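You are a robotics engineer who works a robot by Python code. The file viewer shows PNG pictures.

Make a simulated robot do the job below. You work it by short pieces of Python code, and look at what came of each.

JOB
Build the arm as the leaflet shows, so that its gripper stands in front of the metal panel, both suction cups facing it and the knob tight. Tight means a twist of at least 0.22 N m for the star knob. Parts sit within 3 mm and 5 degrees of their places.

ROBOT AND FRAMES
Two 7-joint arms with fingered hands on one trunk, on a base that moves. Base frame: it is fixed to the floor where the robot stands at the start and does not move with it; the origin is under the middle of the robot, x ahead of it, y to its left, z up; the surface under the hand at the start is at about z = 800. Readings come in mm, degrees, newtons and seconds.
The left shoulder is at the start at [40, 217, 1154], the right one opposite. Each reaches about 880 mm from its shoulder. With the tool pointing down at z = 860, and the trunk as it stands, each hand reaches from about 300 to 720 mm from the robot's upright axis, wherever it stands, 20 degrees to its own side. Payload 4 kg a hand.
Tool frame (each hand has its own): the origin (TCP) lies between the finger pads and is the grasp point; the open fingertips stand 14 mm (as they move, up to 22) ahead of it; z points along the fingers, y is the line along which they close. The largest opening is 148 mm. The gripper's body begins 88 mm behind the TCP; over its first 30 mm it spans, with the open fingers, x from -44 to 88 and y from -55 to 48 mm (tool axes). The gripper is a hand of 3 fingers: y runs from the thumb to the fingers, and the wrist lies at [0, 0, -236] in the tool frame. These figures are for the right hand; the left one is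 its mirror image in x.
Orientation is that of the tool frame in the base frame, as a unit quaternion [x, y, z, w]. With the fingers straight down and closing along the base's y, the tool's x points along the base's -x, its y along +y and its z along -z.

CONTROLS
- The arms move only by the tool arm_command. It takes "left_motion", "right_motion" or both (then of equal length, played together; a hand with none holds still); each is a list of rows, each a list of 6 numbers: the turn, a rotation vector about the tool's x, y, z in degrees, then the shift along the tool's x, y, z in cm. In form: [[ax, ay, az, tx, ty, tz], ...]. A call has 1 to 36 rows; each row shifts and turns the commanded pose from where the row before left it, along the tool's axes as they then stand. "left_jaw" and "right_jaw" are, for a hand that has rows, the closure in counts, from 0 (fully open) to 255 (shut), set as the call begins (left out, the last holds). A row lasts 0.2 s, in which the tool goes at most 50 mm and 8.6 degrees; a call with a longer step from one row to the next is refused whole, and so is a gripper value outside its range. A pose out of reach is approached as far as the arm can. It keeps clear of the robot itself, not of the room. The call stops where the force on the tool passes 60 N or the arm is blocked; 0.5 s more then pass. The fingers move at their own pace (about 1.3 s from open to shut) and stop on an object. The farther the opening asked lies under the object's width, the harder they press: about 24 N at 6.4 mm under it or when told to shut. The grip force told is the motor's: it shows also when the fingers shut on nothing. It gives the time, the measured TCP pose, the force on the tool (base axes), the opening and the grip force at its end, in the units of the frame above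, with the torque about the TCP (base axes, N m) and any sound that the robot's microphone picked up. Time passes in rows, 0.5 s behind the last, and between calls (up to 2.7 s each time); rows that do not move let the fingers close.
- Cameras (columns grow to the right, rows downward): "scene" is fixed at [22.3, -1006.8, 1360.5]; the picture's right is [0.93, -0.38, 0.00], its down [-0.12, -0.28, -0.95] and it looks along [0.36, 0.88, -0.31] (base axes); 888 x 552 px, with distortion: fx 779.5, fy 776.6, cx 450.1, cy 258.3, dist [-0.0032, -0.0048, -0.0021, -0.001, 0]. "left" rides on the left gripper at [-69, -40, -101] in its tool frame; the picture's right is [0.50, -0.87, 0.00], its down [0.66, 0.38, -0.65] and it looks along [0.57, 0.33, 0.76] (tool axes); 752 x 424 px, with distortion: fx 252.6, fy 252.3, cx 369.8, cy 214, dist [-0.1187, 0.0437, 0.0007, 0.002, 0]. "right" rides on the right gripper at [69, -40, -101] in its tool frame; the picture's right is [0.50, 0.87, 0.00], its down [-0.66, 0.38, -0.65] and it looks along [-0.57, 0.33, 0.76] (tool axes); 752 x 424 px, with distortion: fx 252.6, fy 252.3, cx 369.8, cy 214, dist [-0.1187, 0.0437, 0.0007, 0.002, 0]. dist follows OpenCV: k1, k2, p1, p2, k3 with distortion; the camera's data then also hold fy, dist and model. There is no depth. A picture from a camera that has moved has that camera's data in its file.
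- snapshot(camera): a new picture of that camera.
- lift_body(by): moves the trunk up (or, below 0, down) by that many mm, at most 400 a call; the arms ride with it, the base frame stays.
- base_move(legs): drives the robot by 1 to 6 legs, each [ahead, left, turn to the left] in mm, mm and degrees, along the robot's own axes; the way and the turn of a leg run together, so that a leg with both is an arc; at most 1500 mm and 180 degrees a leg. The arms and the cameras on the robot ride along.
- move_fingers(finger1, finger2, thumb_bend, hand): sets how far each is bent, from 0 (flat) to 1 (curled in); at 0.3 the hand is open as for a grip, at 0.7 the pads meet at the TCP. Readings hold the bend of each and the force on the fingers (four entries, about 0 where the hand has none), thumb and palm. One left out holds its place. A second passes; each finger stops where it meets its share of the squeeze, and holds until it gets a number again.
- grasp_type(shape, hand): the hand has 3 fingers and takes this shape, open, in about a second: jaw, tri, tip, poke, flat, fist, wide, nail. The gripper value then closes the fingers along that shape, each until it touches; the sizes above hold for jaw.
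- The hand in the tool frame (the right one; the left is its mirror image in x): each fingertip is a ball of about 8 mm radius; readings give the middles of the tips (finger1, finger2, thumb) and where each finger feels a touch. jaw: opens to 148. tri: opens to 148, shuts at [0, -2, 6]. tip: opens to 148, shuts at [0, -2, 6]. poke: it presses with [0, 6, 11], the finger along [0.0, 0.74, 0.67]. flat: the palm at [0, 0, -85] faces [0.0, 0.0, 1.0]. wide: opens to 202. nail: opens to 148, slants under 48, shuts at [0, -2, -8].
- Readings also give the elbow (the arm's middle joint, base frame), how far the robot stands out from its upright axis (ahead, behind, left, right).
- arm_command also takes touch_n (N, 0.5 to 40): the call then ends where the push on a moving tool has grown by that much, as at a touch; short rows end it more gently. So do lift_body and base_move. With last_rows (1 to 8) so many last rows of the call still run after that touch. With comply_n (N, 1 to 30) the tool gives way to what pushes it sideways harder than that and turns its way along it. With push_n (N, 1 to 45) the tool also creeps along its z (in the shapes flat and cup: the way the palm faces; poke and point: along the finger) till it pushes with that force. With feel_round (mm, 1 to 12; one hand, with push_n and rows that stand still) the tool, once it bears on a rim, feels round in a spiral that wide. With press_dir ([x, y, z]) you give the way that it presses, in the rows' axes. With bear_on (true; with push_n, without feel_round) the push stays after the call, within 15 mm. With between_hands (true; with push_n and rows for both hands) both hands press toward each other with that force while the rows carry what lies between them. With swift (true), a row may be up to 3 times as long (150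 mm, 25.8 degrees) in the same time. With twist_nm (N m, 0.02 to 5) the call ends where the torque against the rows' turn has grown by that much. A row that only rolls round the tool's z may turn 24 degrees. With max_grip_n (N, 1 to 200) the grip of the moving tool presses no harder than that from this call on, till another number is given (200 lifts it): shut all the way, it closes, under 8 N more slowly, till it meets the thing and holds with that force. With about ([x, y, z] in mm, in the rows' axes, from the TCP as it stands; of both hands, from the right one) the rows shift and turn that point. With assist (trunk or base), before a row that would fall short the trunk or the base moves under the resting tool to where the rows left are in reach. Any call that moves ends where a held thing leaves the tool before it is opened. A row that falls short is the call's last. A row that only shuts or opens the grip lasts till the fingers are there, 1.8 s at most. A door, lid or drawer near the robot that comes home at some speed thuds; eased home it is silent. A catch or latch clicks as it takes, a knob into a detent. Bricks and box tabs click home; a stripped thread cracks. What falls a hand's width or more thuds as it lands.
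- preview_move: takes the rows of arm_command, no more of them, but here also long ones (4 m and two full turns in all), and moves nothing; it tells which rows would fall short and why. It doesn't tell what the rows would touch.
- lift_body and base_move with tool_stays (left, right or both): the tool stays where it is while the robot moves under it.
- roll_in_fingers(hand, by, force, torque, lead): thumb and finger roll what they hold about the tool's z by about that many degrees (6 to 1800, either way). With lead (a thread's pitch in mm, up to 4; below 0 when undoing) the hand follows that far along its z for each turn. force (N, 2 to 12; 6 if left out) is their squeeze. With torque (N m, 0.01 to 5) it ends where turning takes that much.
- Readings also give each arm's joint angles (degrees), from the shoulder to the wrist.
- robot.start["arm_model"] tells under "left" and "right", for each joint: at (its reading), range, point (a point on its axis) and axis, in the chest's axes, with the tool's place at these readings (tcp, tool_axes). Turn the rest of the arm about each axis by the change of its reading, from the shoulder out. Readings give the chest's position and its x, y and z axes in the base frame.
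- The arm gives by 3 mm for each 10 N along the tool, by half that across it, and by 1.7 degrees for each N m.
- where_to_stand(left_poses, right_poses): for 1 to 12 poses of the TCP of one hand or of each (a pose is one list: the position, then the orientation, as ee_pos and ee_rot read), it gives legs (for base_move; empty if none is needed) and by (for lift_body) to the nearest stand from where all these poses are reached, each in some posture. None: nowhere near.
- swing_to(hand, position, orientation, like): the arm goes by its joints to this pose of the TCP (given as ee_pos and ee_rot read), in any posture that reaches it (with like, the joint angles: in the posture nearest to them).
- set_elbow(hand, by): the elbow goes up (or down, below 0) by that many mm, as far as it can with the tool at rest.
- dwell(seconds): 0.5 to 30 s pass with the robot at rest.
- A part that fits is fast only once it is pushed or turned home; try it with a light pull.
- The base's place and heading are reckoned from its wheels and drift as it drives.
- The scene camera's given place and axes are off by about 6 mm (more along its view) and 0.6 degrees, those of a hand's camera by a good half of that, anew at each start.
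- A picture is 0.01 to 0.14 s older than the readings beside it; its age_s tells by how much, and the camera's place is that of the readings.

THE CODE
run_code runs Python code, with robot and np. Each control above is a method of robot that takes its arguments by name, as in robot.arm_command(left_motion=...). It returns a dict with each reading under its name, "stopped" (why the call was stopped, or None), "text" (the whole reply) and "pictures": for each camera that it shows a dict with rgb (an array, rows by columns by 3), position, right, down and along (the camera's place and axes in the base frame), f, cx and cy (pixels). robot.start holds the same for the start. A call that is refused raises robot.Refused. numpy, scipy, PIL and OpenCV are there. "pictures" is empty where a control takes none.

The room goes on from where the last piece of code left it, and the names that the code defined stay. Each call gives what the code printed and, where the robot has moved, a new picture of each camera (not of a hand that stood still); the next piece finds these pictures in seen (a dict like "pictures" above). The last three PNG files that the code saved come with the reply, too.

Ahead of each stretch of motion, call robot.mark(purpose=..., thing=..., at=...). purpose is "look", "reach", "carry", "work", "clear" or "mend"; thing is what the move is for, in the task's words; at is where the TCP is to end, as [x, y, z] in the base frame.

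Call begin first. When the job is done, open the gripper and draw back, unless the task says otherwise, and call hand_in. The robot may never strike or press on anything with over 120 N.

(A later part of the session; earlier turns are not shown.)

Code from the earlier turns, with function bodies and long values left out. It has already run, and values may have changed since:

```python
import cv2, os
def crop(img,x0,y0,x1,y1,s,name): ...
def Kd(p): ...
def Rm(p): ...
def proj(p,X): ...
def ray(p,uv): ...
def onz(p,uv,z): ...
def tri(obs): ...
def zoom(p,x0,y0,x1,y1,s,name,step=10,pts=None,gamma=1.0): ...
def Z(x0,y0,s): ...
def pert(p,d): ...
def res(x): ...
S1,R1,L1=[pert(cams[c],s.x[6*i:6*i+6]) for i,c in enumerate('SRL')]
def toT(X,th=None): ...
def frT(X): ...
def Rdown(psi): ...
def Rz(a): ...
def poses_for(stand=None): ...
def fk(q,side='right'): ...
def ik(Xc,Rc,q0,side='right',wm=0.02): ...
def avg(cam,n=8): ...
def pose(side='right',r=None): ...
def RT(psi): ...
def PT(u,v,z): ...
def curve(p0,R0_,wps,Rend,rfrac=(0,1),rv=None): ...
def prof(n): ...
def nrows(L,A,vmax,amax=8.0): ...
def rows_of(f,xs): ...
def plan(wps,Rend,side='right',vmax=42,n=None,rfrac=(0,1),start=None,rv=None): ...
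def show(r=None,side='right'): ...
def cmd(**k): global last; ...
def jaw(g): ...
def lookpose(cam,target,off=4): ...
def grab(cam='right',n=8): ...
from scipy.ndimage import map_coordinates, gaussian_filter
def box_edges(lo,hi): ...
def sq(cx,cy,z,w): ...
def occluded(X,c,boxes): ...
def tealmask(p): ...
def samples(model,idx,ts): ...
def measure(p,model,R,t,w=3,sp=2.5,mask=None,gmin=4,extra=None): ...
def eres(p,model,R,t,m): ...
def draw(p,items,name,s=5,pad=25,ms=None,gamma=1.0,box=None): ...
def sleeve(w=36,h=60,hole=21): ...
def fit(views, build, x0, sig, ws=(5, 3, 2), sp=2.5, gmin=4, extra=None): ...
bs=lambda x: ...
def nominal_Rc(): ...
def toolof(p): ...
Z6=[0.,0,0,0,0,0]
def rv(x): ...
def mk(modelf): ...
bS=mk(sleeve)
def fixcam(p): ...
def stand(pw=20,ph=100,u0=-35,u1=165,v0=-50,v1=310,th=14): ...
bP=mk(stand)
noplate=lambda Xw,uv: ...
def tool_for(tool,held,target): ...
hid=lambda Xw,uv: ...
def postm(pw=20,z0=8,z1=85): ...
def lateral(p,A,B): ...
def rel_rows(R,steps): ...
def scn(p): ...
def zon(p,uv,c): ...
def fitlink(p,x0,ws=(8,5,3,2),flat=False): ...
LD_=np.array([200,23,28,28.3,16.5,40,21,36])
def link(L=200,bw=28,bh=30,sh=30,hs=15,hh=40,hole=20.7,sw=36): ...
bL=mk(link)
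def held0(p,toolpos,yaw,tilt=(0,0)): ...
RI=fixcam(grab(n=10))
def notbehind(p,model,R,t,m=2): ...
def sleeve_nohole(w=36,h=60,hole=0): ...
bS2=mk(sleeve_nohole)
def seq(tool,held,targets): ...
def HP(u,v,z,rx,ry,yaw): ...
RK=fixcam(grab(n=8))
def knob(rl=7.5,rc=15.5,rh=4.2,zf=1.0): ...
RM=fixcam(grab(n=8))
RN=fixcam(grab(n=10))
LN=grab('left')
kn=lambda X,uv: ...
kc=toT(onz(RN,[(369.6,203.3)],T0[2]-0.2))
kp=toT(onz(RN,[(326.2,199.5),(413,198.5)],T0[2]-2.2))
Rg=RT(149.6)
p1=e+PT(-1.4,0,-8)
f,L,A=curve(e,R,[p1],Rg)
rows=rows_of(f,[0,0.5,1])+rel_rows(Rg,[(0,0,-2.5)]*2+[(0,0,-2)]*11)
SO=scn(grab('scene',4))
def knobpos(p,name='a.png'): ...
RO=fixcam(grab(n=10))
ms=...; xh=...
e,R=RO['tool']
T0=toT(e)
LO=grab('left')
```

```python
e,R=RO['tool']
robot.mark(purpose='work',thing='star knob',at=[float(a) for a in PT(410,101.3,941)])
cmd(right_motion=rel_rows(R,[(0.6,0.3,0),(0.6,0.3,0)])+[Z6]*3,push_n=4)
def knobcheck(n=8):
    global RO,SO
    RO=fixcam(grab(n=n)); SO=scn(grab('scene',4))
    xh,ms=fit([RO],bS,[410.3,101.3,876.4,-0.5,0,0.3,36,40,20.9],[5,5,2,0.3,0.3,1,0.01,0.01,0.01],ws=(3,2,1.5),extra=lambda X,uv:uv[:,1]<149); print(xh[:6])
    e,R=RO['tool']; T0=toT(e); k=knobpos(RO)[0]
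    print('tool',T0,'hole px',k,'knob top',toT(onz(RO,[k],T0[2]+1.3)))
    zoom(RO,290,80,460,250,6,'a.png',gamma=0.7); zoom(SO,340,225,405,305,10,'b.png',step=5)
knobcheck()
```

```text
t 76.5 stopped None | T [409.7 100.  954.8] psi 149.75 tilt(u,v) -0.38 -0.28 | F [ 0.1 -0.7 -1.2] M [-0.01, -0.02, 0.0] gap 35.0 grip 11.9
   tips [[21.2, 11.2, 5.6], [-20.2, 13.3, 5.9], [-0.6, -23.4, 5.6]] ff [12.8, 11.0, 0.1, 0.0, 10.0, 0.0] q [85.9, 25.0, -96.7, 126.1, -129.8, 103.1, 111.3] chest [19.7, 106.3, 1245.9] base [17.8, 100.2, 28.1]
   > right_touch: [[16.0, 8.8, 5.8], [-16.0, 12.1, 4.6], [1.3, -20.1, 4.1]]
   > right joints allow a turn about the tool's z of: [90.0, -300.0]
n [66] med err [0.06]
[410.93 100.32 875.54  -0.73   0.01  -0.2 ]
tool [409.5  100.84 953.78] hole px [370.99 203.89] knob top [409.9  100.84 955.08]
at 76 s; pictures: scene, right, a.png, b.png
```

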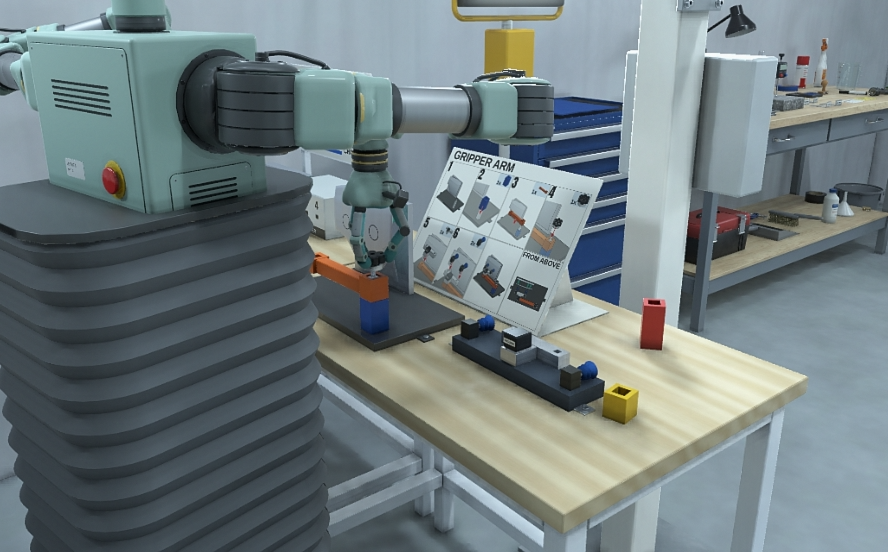

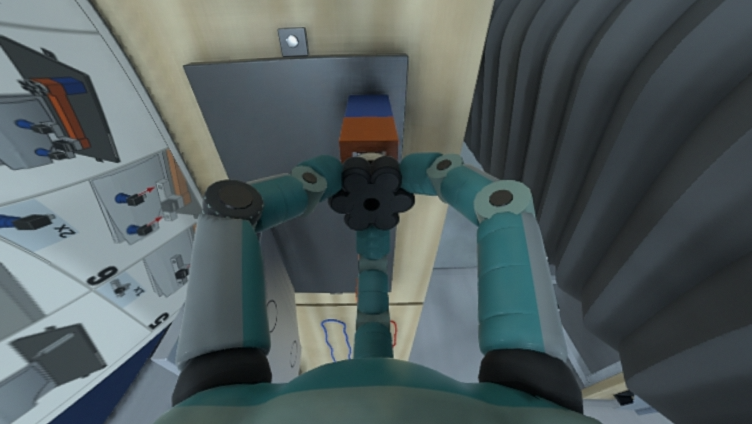

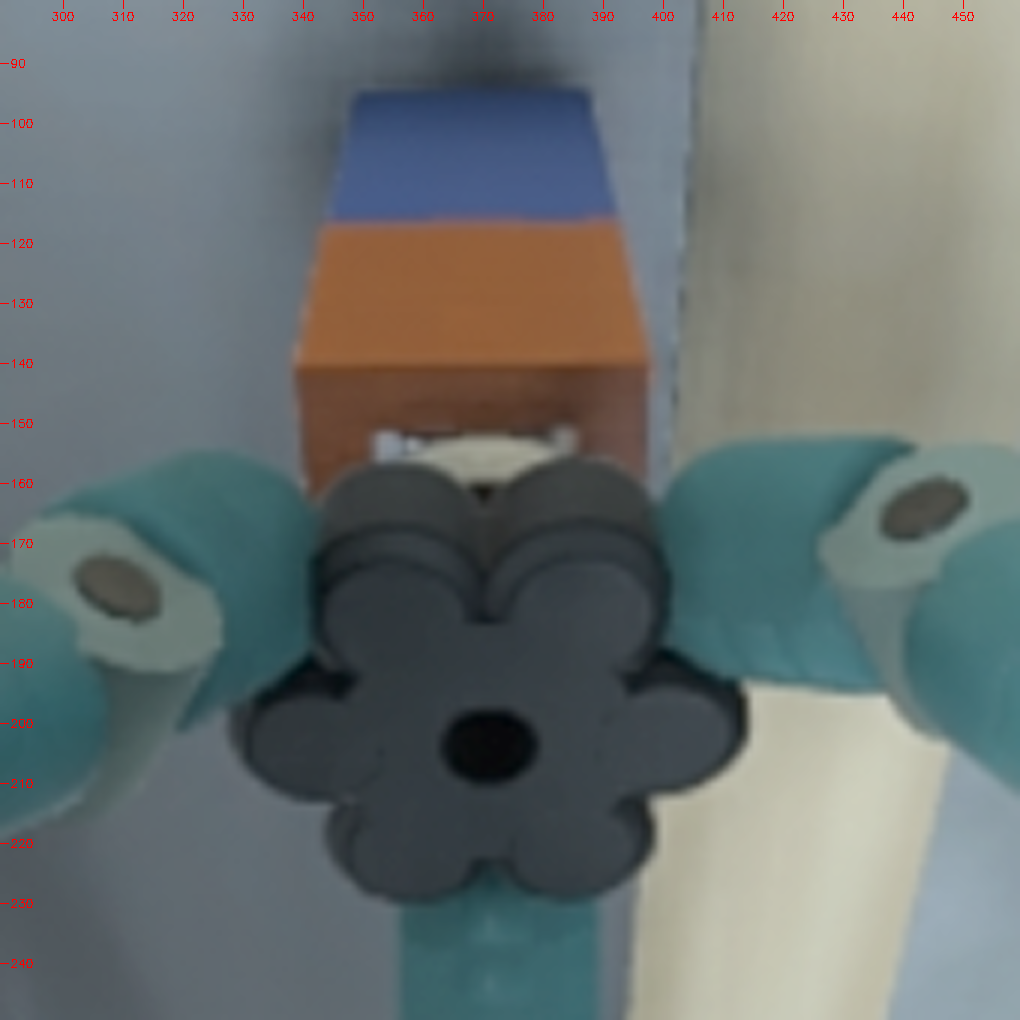

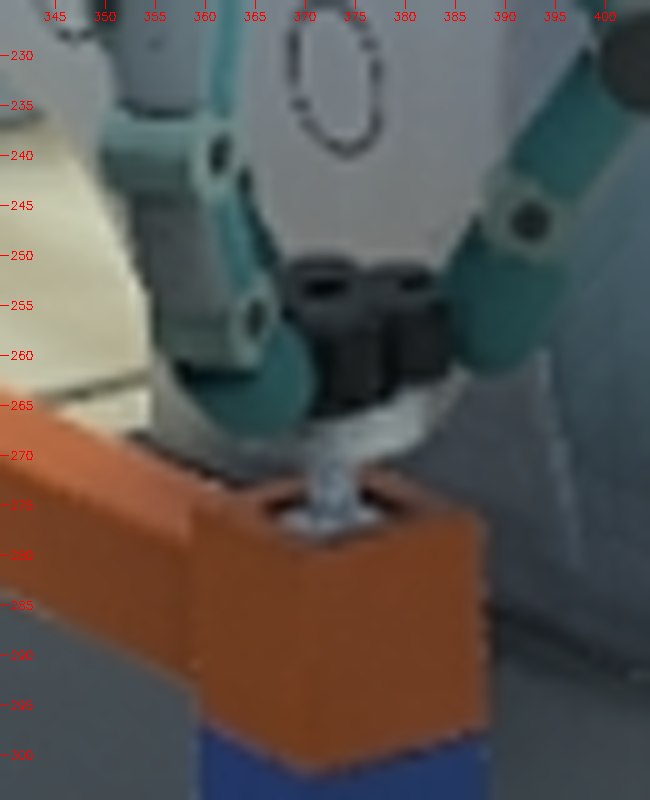

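```python
e,R=RO['tool']
cmd(right_motion=rel_rows(R,[(0.6,0,0)])+[Z6]*3+[[0,0,8,0,0,0]]*8,push_n=4,twist_nm=0.15)
knobcheck()
```

```text
t 79.3 stopped None | T [409.8 102.7 946.7] psi 85.80 tilt(u,v) -0.27 -0.18 | F [-2.9  0.   1.5] M [0.06, -0.02, 0.06] gap 34.9 grip 11.9
   tips [[21.2, 11.2, 5.6], [-19.8, 12.5, 5.5], [-0.6, -23.4, 5.6]] ff [14.2, 10.9, 0.0, 0.0, 9.5, 0.1] q [75.6, 25.3, -86.5, 125.7, -141.3, 117.2, 165.9] chest [19.1, 106.1, 1245.9] base [17.8, 100.2, 28.1]
   > right_touch: [[17.0, 10.1, 5.6], [-16.1, 10.5, 5.4], [0.9, -19.3, 5.8]]
   > right joints allow a turn about the tool's z of: [20.0, -360.0]
n [68] med err [0.1]
[410.2  101.58 876.85  -0.84  -0.27  -0.31]
tool [411.13 102.54 944.58] hole px [372.01 203.47] knob top [410.82 102.54 945.88]
at 79 s; pictures: scene, right, a.png, b.png
```

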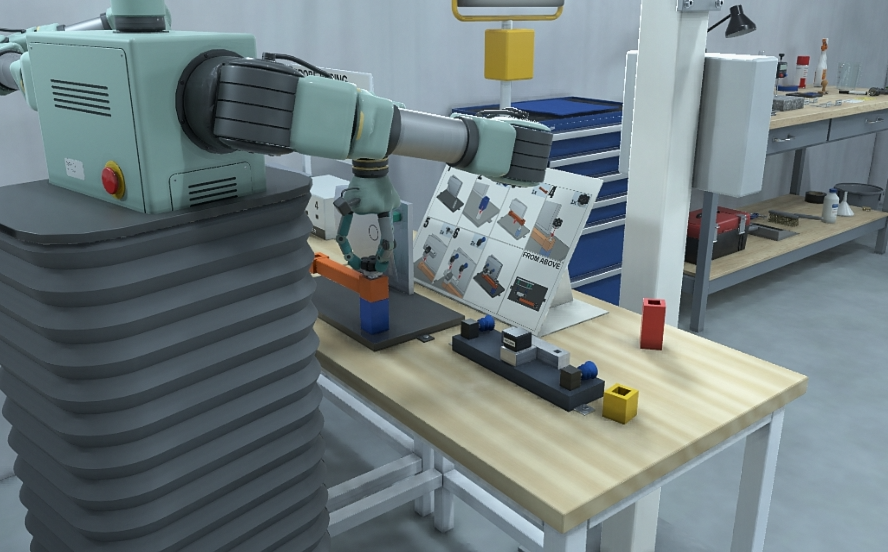

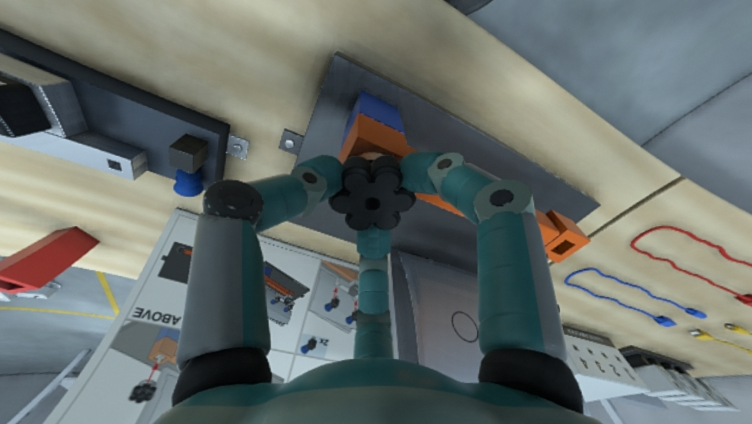

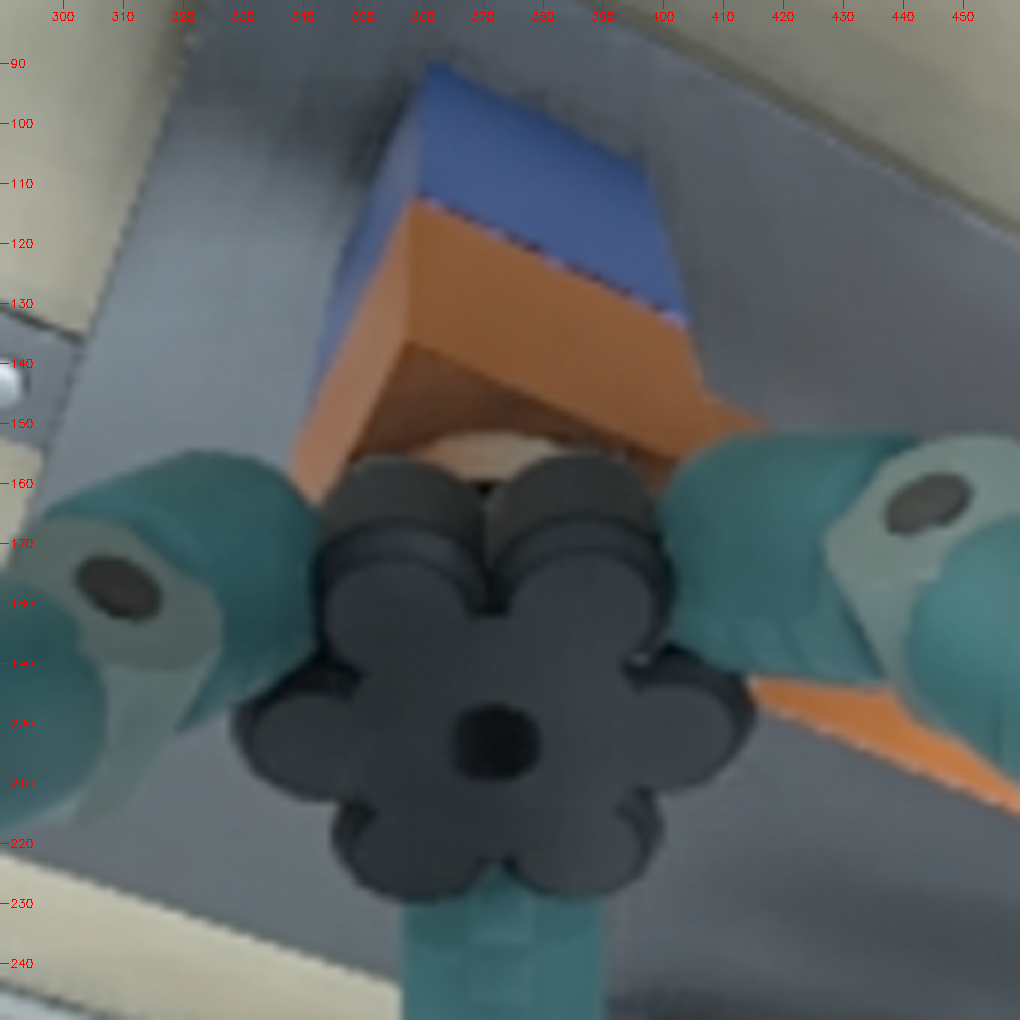

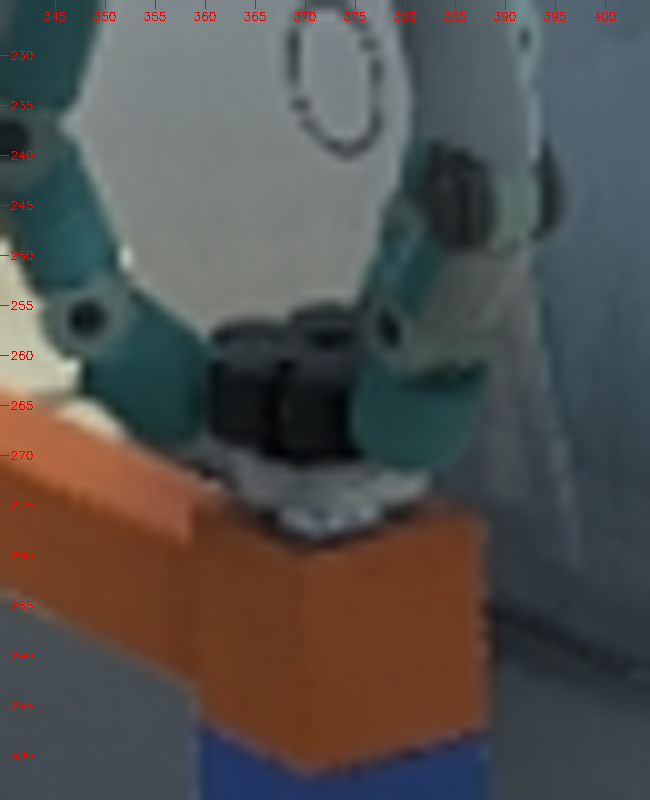

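```python
x,ms=fitlink(RO,[410.2,101.5,876.5,-0.6,0,0.3],ws=(3,2)); print(x[:6])
e,R=RO['tool']
cmd(right_motion=rel_rows(R,[(-0.8,-0.3,0)]))
last=robot.roll_in_fingers(hand='right',by=360,force=8,torque=0.3,lead=1.25); show()
knobcheck()
```

```text
n [200] med err [0.12]
[410.02 101.43 877.54  -0.99  -0.43  -0.32]
t 79.7 stopped None | T [409.6 102.8 946.8] psi 85.69 tilt(u,v) -0.15 -0.20 | F [-1.4  0.4  2.5] M [0.03, -0.02, 0.03] gap 34.9 grip 12.2
   tips [[21.2, 11.2, 5.6], [-19.8, 12.5, 5.5], [-0.6, -23.4, 5.6]] ff [13.3, 11.6, 0.0, 0.0, 9.9, 0.0] q [75.6, 25.3, -86.5, 125.8, -141.5, 117.2, 166.0] chest [18.4, 106.7, 1244.6] base [17.8, 100.2, 28.1]
   > right_touch: [[16.8, 10.6, 6.2], [-16.1, 10.8, 4.8], [1.2, -19.5, 5.4]]
   > right joints allow a turn about the tool's z of: [20.0, -360.0]
t 106.5 stopped None | T [408.9 101.6 943.5] psi 85.69 tilt(u,v) -0.61 -0.12 | F [-0.8 -0.5  0.4] M [0.02, -0.01, -0.01] gap 45.6 grip 0.1
   tips [[28.0, 16.1, 5.4], [-27.3, 15.4, 5.9], [0.2, -31.6, 6.3]] ff [0.0, 0.0, 0.0, 0.0, 0.0, 0.0] q [70.8, 25.0, -80.9, 125.5, -147.3, 124.9, 160.0] chest [19.5, 107.0, 1244.7] base [17.9, 100.2, 28.1]
   > fingers rolled: 360.0
   > strokes: 3
n [64] med err [0.1]
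[410.48 100.25 876.84  -0.76  -0.19   0.51]
tool [411.48 101.09 942.12] hole px [372.14 204.98] knob top [412.07 101.61 943.42]
at 107 s; pictures: scene, right, a.png, b.png
```

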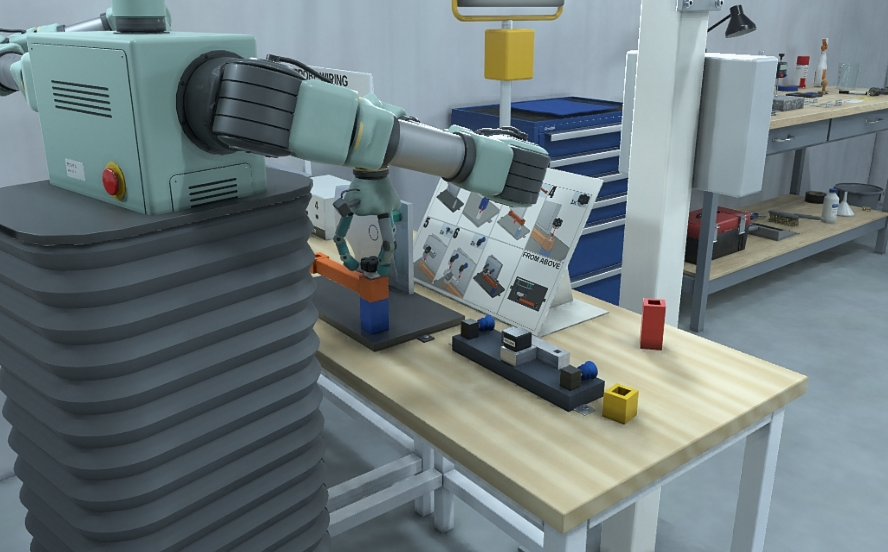

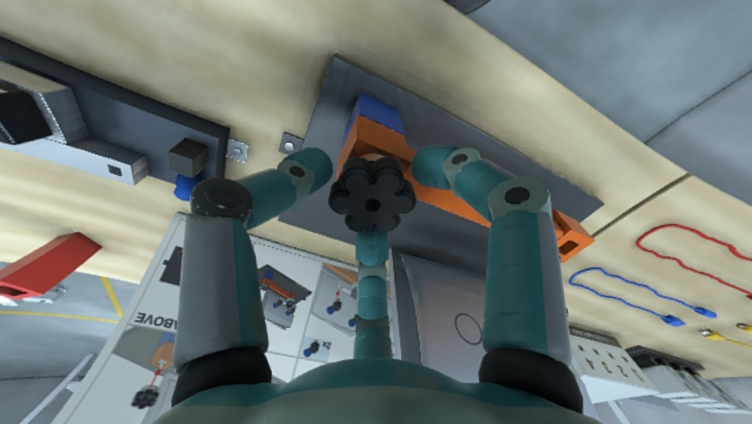

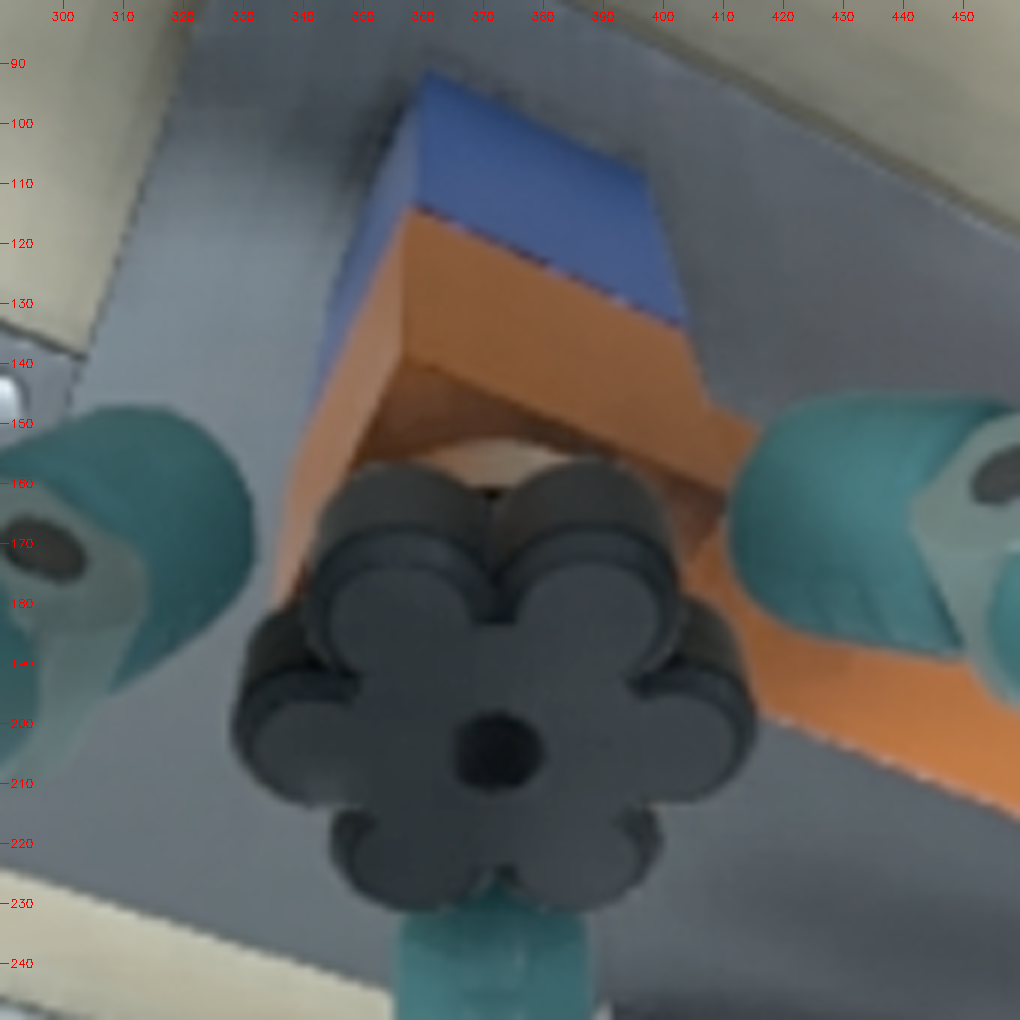

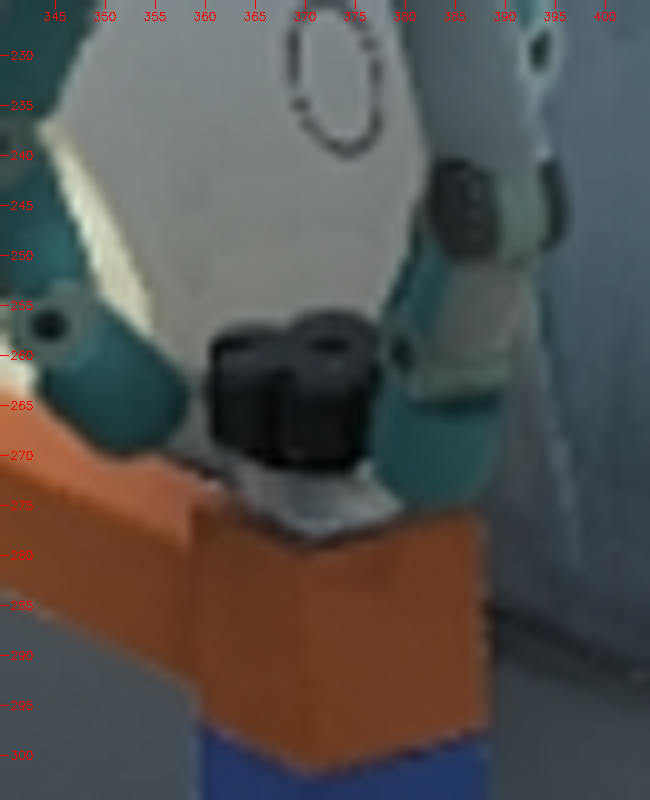

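```python
LP=grab('left')
def linkL(p,x0=None):
    x0=x0 if x0 is not None else [411,103,873,-0.6,0,0.3]
    x,ms=fit([p],bL,np.r_[x0[:6],LD_],[5,5,5,1,0.3,2]+[0.01]*8,ws=(4,2,1.5),sp=1.5,extra=lambda X,uv:toT(X)[:,1]>200)
    _,R,t=bL(x); return x,toT(t+R@[0,200,28]),ms
for p in (LN,LO,LP):
    x,se,ms=linkL(p); print(x[:6],se)
draw(LP,[bL(x)],'a.png',s=10,ms=ms)
x,ms=fitlink(RO,[410.2,101.5,876.5,-0.6,0,0],ws=(3,2)); print(x[:6]); draw(RO,[bL(x)],'b.png',s=5,ms=ms)
for p in (RO,RK,RN,RI):
    x,ms=fit([p],bP,[410.5,101.5,815.5,0,0,0.3,20,100,-35,165,-50.5,309.5,14],[5,5,0.01,0.01,0.01,3,0.01,0.01,1,1,1,1,0.01],ws=(3,2,1.5),gmin=8,extra=lambda X,uv:(toT(X)[:,0]<390)&(toT(X)[:,2]<816)); print('plate',x[:6])
draw(p,[bP(x)],'c.png',s=4,ms=ms)
```

```text
n [108] med err [0.15]
[414.5   99.37 868.91  -1.45  -0.11  -0.16] [415.02 300.02 891.86]
n [108] med err [0.14]
[414.41  99.35 868.65  -1.39  -0.12  -0.18] [414.99 299.97 891.8 ]
n [108] med err [0.12]
[413.27 101.06 870.5   -1.4   -0.01  -0.16] [413.81 301.68 893.62]
a.png origin 295 82 scale 8
n [226] med err [0.15]
[410.43 100.19 877.08  -0.86  -0.3    0.51]
b.png origin 308 88 scale 4
n [215] med err [0.26]
plate [410.38 102.83 815.5    0.     0.     0.49]
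n [202] med err [0.33]
plate [410.09 102.69 815.5   -0.    -0.     0.19]
n [81] med err [0.17]
plate [410.87 102.01 815.5    0.     0.     0.26]
n [202] med err [0.25]
plate [410.66 103.59 815.5    0.     0.     0.38]
c.png origin 215 9 scale 3
at 107 s; pictures: a.png, b.png, c.png
```

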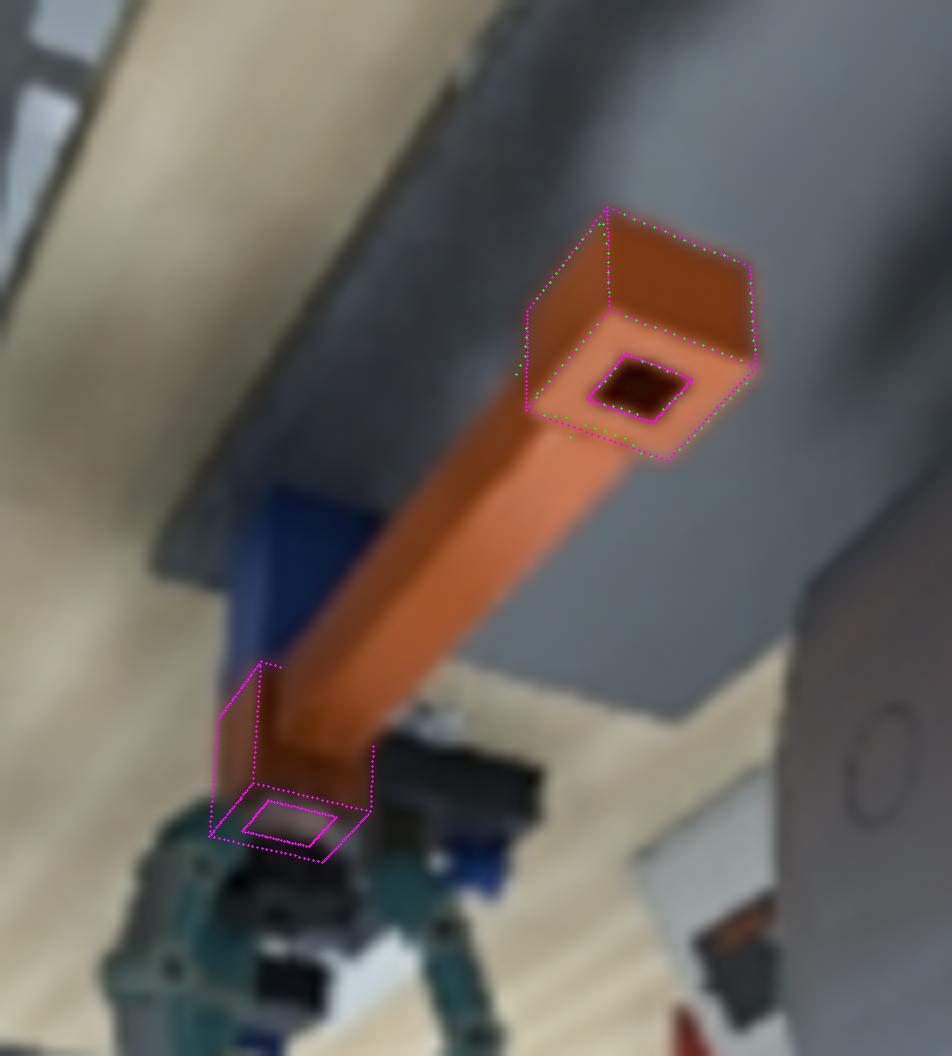

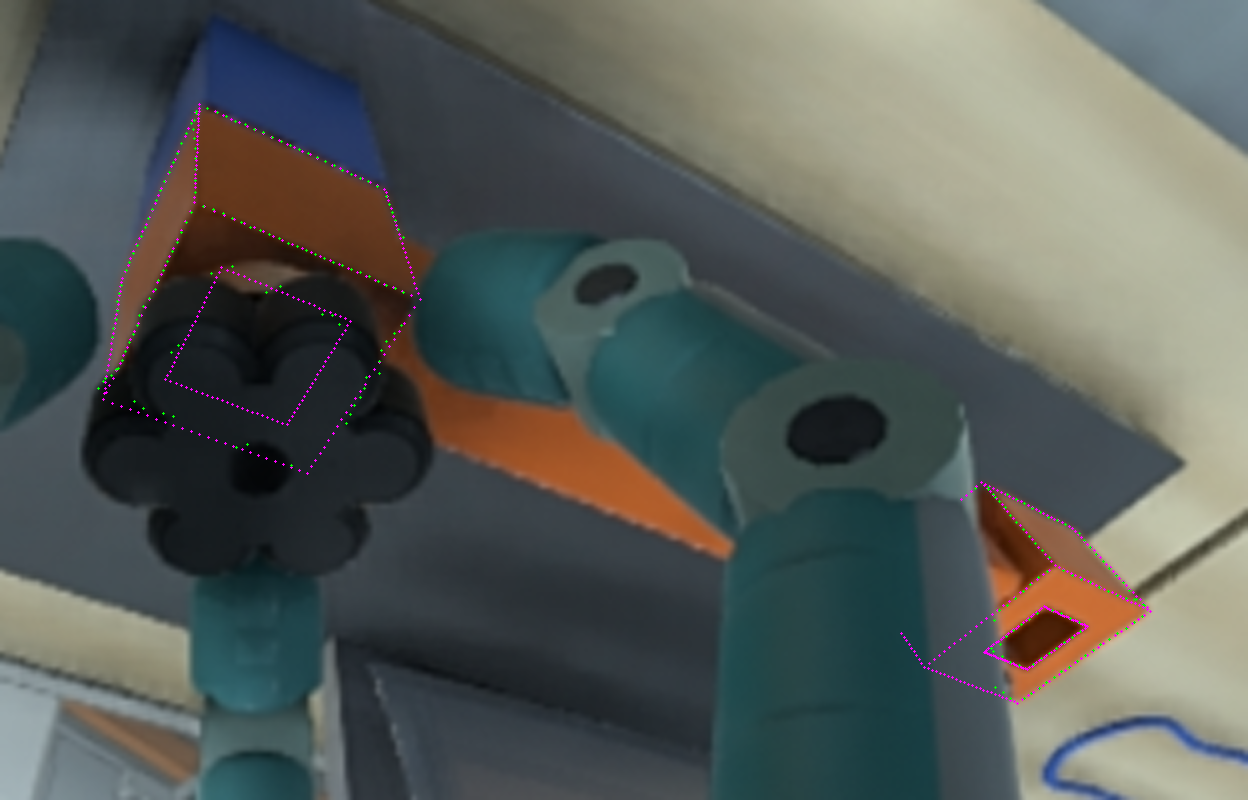

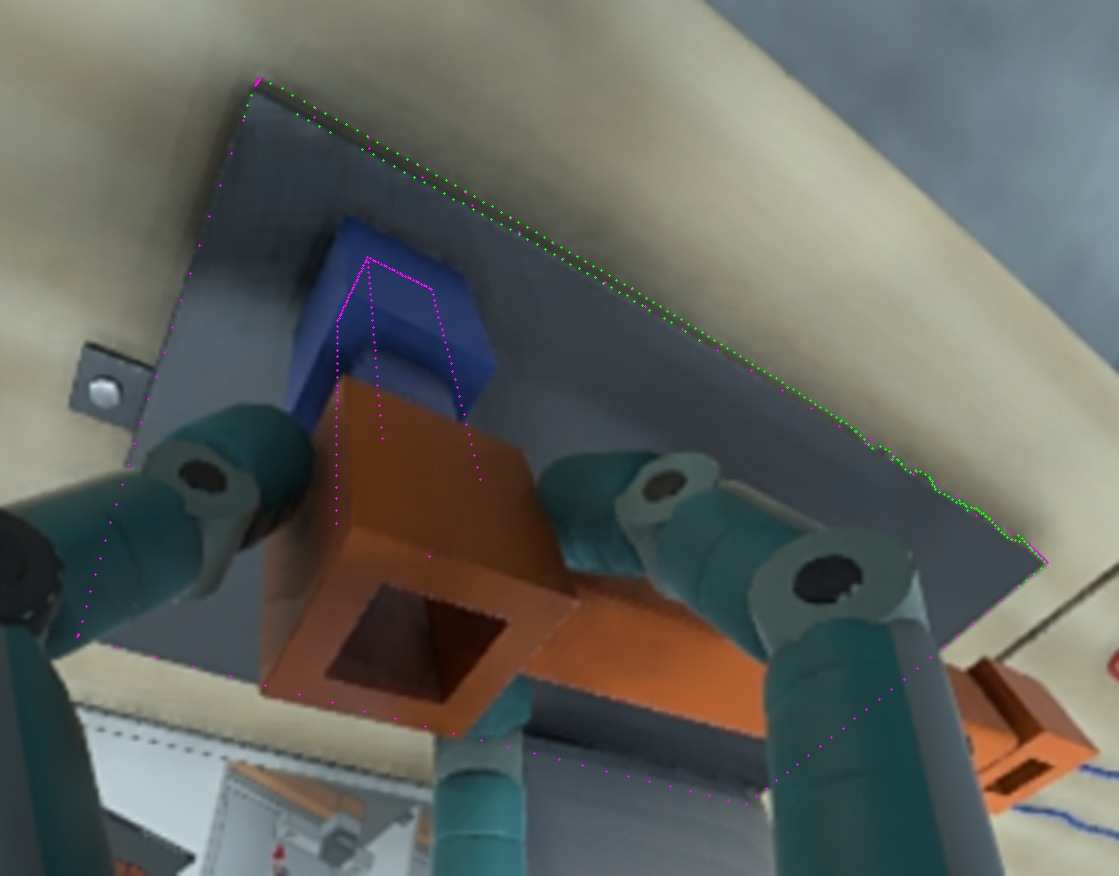

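```python
last=robot.roll_in_fingers(hand='right',by=1800,force=8,torque=0.35,lead=1.25); show()
knobcheck()
x,ms=fitlink(RO,[410.2,101.5,876.5,-0.6,0,0],ws=(3,2)); print('link',x[:6])
def platefit(p): 
    return fit([p],bP,[410.5,101.5,815.5,0,0,0.3,20,100,-35,165,-50.5,309.5,14],[5,5,0.01,0.01,0.01,3,0.01,0.01,1,1,1,1,0.01],ws=(3,2,1.5),gmin=8,extra=lambda X,uv:(toT(X)[:,0]<390)&(toT(X)[:,2]<816))[0]
print('plate',platefit(RO)[:6])
```

```text
t 176.1 stopped None | T [410.8 102.3 935.7] psi 84.65 tilt(u,v) -0.25 0.52 | F [ 0.5  0.6 -0.3] M [0.02, -0.02, 0.02] gap 42.8 grip 0.1
   tips [[25.6, 15.4, 5.4], [-26.0, 15.3, 6.1], [-0.3, -30.1, 6.3]] ff [0.1, 0.1, 0.0, 0.1, 0.0, 0.0] q [67.7, 24.9, -78.7, 125.6, -151.5, 127.8, 158.2] chest [19.5, 107.0, 1244.7] base [17.8, 100.2, 28.1]
   > fingers rolled: 1080.0
   > strokes: 7
n [59] med err [0.09]
[410.29  99.86 875.64  -0.25  -0.26  -0.27]
tool [412.14 101.14 934.39] hole px [371.64 208.18] knob top [414.84 102.33 935.69]
n [221] med err [0.16]
link [409.82  99.58 877.27  -0.3   -0.53  -0.41]
n [223] med err [0.22]
plate [410.41 100.78 815.5    0.     0.     0.4 ]
at 176 s; pictures: scene, right, a.png, b.png
```

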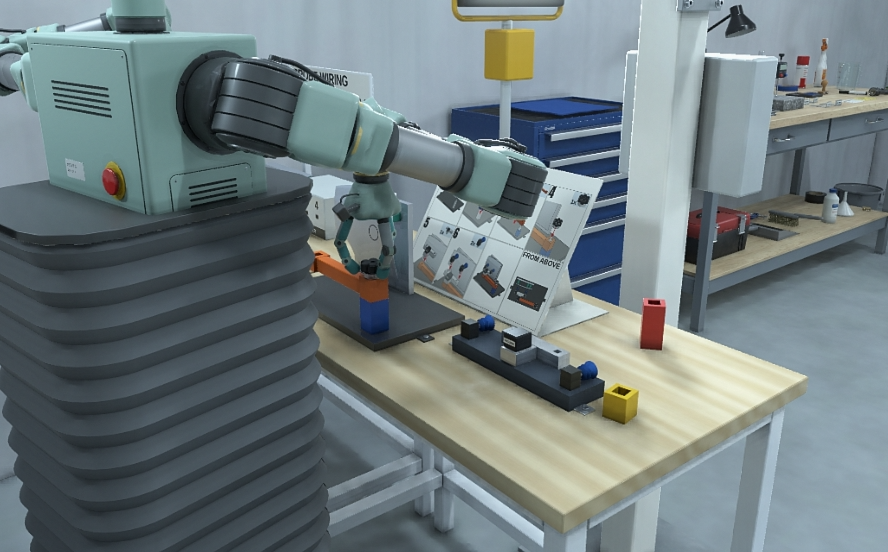

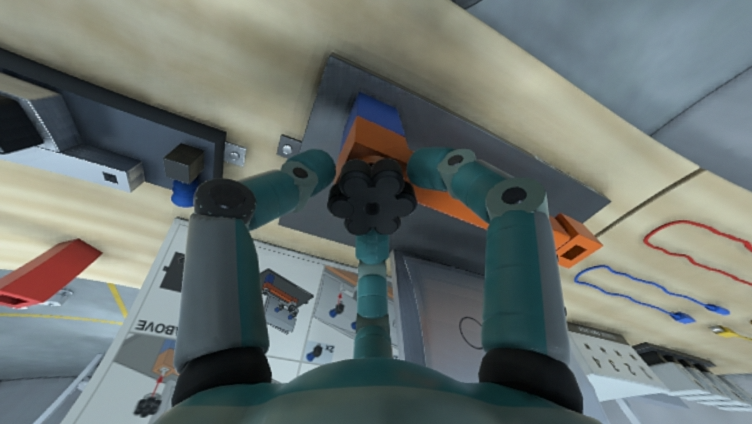

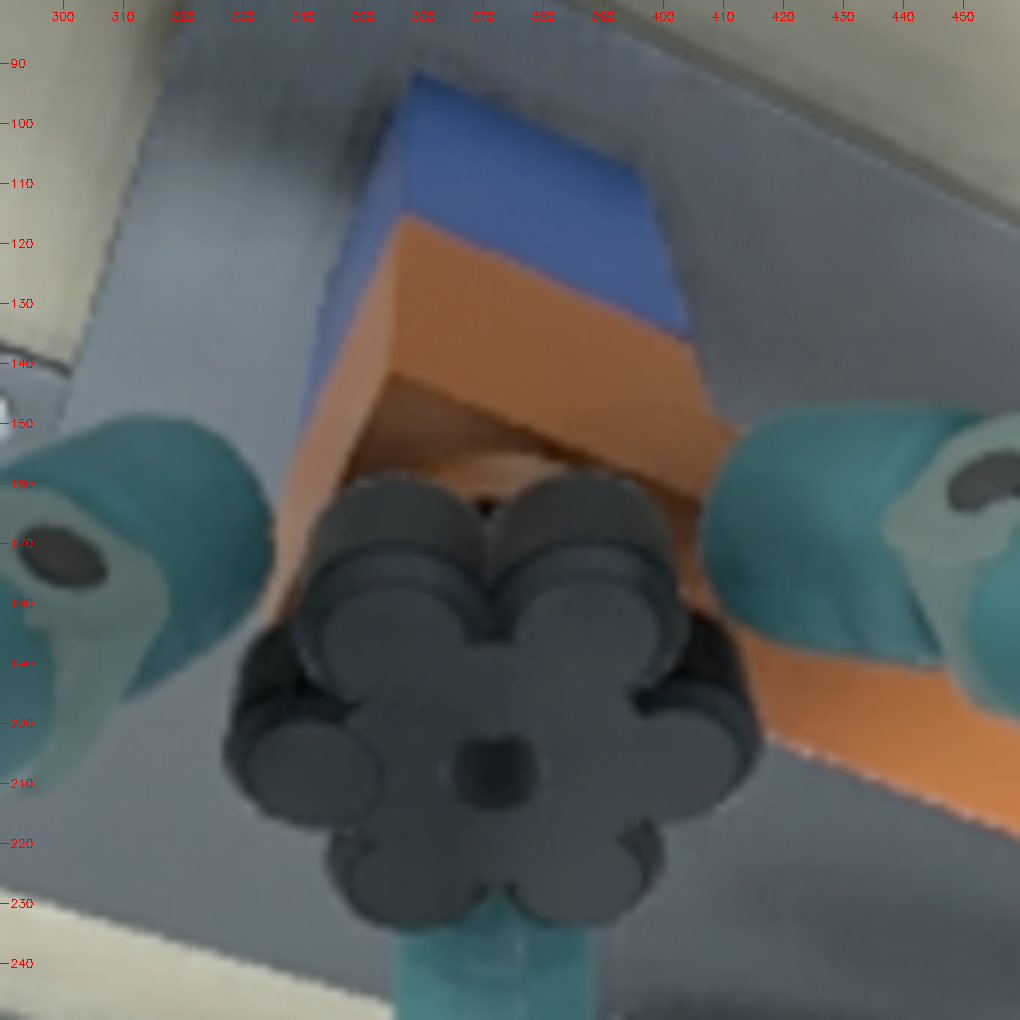

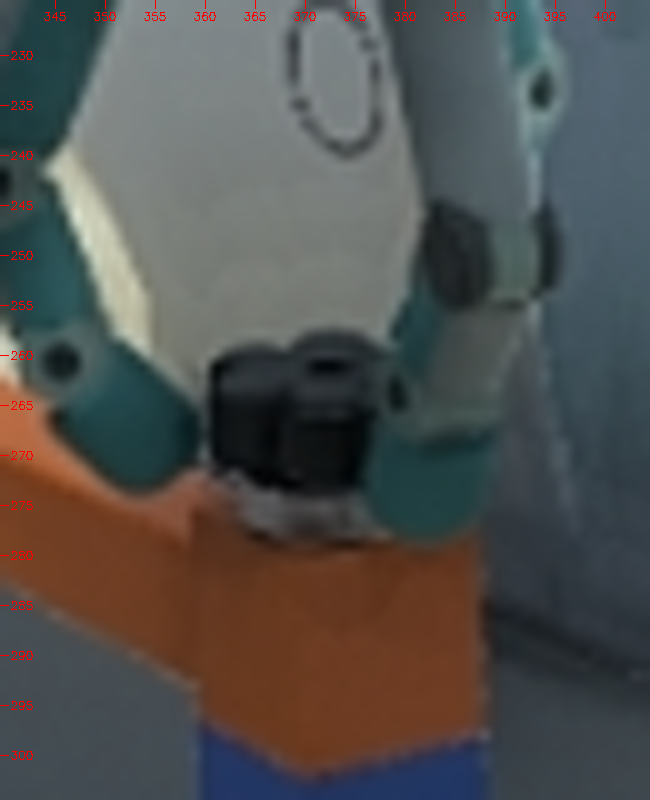

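```python
print(last['text'][-700:])
LQ=grab('left')
x,se,ms=linkL(LQ); print(x[:6],se)
for p in (LP,LQ): print(proj(p,[PT(*linkL(p)[1])]))
xs,ms2=fit([RO],bS2,[410,100.3,815.8,0,0,0.3,36,60,20.7],[5,5,2,0.1,0.1,2,0.01,0.01,0.01],ws=(3,2,1.5),extra=lambda X,uv:(toT(X)[:,2]<872)); print('sleeve',xs[:6])
```

```text
-0.3]
right_mean force: [-0.02, -0.2, 0.07]
right_ft_torque: [0.02, -0.01, 0.02]
right_finger_gap: 42.8
right_finger_force: 0.1
right_shape: tip
right_bend: [0.58, 0.58, 0.59]
right_finger forces: [0.1, 0.1, 0.0, 0.1, 0.0, 0.0]
right_fingertips: [[25.6, 15.4, 5.4], [-26.0, 15.3, 6.1], [-0.3, -30.1, 6.3]]
right_joint angles: [67.7, 24.9, -78.7, 125.6, -151.5, 127.8, 158.2]
right_elbow: [495.3, -30.7, 1120.7]
trunk travel left (down, up): [-415.0, 90.0]
robot x, y, heading: [17.8, 100.2, 28.1]
stands out: [439.0, 276.0, 652.0, 406.0]
chest position: [19.5, 107.0, 1244.7]
chest axes: [[0.8812, 0.4728, -0.0032], [-0.4728, 0.8812, -0.0016], [0.0021, 0.0029, 1.0]]
fingers rolled: 1080.0
strokes: 7
n [106] med err [0.14]
[413.78  99.87 869.72  -0.66  -0.1   -0.86] [416.72 300.15 895.43]
n [108] med err [0.12]
[[374.49 130.01]]
n [106] med err [0.14]
[[375.49 131.89]]
n [62] med err [0.16]
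sleeve [410.36 100.35 816.39  -0.02  -0.02   0.43]
at 176 s; pictures: none, as the robot has not moved
```

```python
e,R=RO['tool']
d=PT(-1.5,-0.7,5.0); Rl_=R.copy(); rows=[[0.,0,0]+[float(a) for a in R.T@d/10]]+[[0,0,-20.,0,0,0]]*6
cmd(right_motion=rows,right_jaw=jaw(58))
RP=fixcam(grab(n=8)); print(toT(RP['tool'][0]),knobpos(RP)[0], toT(onz(RP,[knobpos(RP)[0]],941.3)))
zoom(RP,290,80,460,250,6,'a.png',gamma=0.7)
```

```text
t 178.1 stopped None | T [408.1 102.7 940.3] psi -155.27 tilt(u,v) -0.59 0.36 | F [-0.4  0.7  0.4] M [0.01, -0.03, 0.02] gap 56.3 grip 0.1
   tips [[31.5, 17.7, 5.7], [-32.1, 17.8, 6.2], [0.0, -36.9, 5.2]] ff [0.0, 0.1, 0.0, 0.0, 0.1, 0.0] q [85.4, 25.3, -98.7, 126.1, -130.6, 100.2, 57.6] chest [19.5, 107.1, 1244.7] base [17.8, 100.2, 28.1]
   > right joints allow a turn about the tool's z of: [140.0, -250.0]
[408.97 101.41 940.89] [369.08 202.49] [409.97 102.42 941.3 ]
at 178 s; pictures: scene, right, a.png
```

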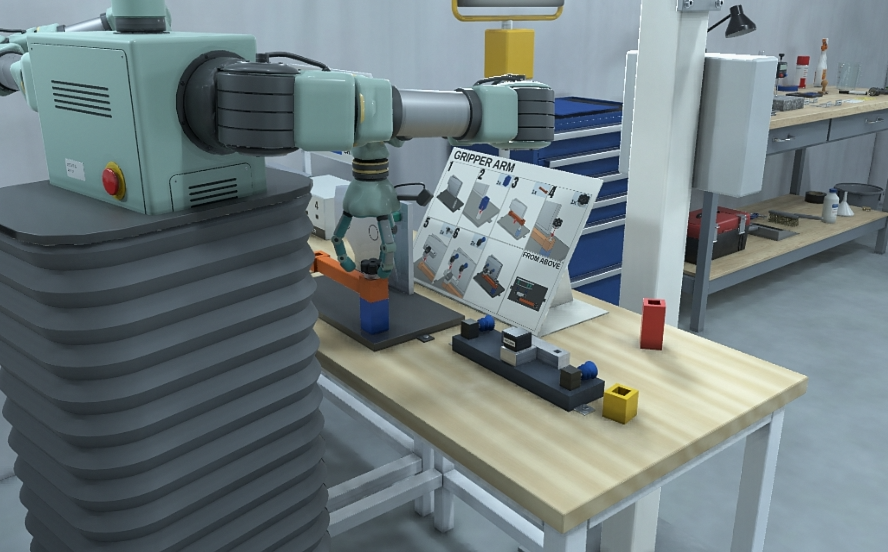

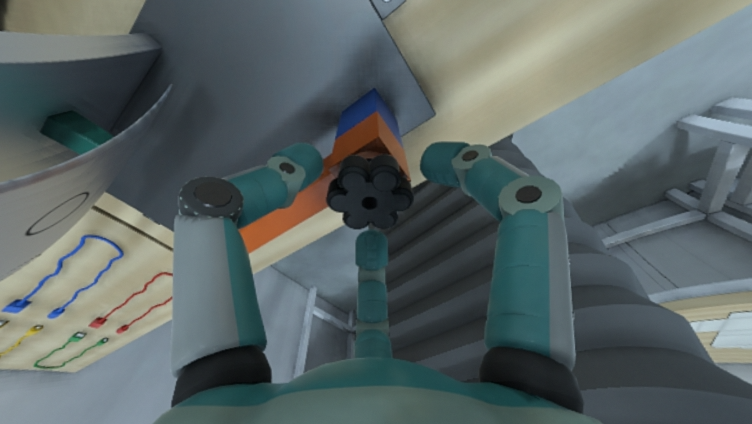

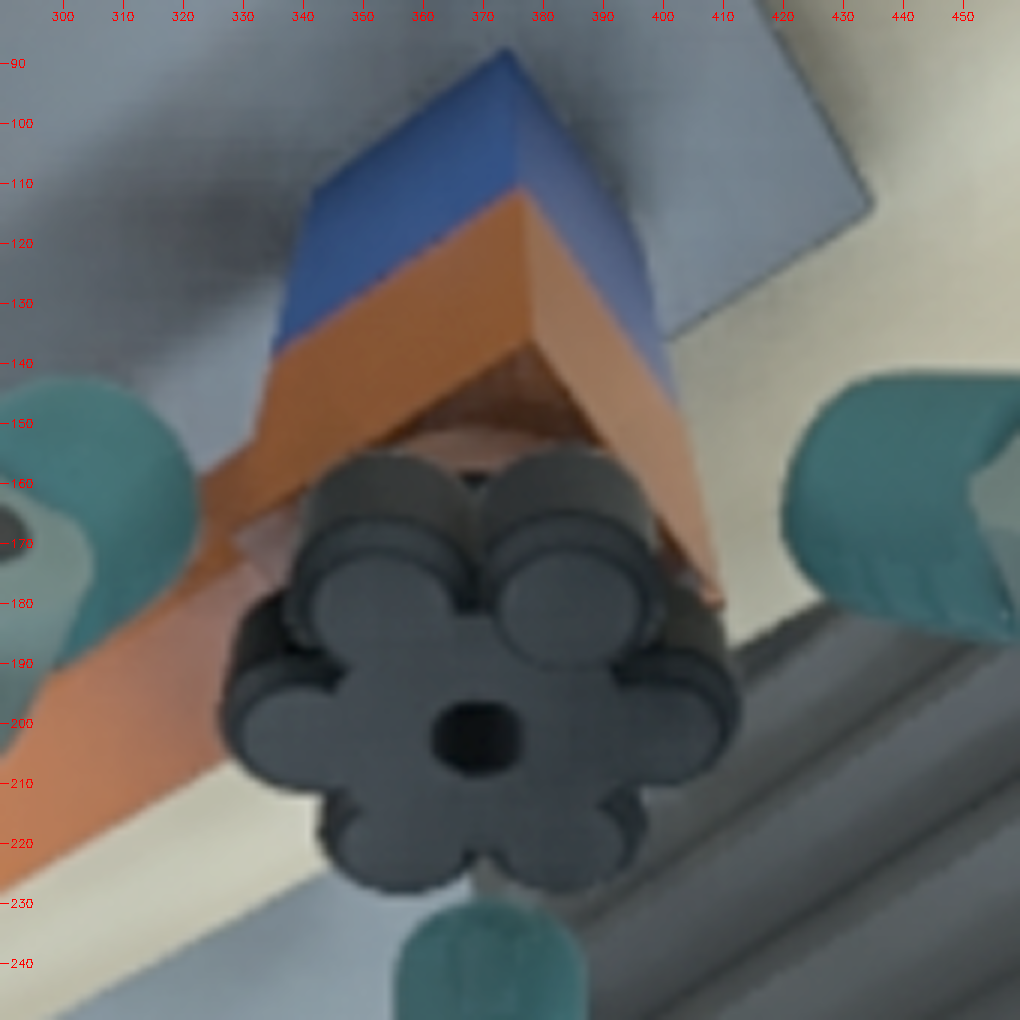

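```python
e,R=RP['tool']
cmd(right_motion=rel_rows(R,[(0.5,0.3,0)])+[Z6]*8,right_jaw=255,max_grip_n=20)
cmd(right_motion=[[0,0,3.5,0,0,0]]*34,twist_nm=0.36)
print(last['right_ft_torque'])
```

```text
t 181.0 stopped None | T [409.5 102.  940.4] psi -155.17 tilt(u,v) -0.28 0.55 | F [0.8 1.9 0.6] M [0.01, -0.04, 0.06] gap 33.0 grip 20.0
   tips [[20.7, 12.6, 4.8], [-20.9, 11.1, 4.7], [0.1, -23.7, 6.2]] ff [16.0, 18.2, 0.0, 0.1, 18.8, 0.0] q [85.3, 25.3, -98.7, 126.2, -130.9, 100.1, 57.8] chest [19.8, 107.5, 1244.7] base [17.8, 100.2, 28.1]
   > right_touch: [[16.2, 10.2, 4.8], [-16.8, 10.2, 4.9], [1.3, -20.5, 5.5]]
   > right joints allow a turn about the tool's z of: [140.0, -250.0]
t 188.4 stopped stopped in row 27 (right hand): the torque grew by the amount asked; the commanded pose is now the measured one | T [410.  102.  940.1] psi 113.39 tilt(u,v) -0.02 0.34 | F [1.7 2.1 0.4] M [0.01, -0.06, 0.31] gap 32.4 grip 20.1
   tips [[20.9, 11.2, 4.3], [-19.2, 11.8, 5.9], [0.1, -23.7, 6.2]] ff [20.1, 21.6, 0.0, 0.0, 20.8, 0.0] q [72.4, 25.3, -83.6, 126.1, -145.6, 121.3, 135.4] chest [19.5, 107.5, 1244.7] base [17.8, 100.2, 28.1]
   > right_touch: [[17.4, 10.1, 4.8], [-16.9, 9.8, 7.2], [1.3, -19.4, 6.3]]
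   > right joints allow a turn about the tool's z of: [50.0, -340.0]
   > stopped in row 27 (right hand): the torque grew by the amount asked; the commanded pose is now the measured one
[0.03, -0.05, 0.31]
at 188 s; pictures: scene, right
```

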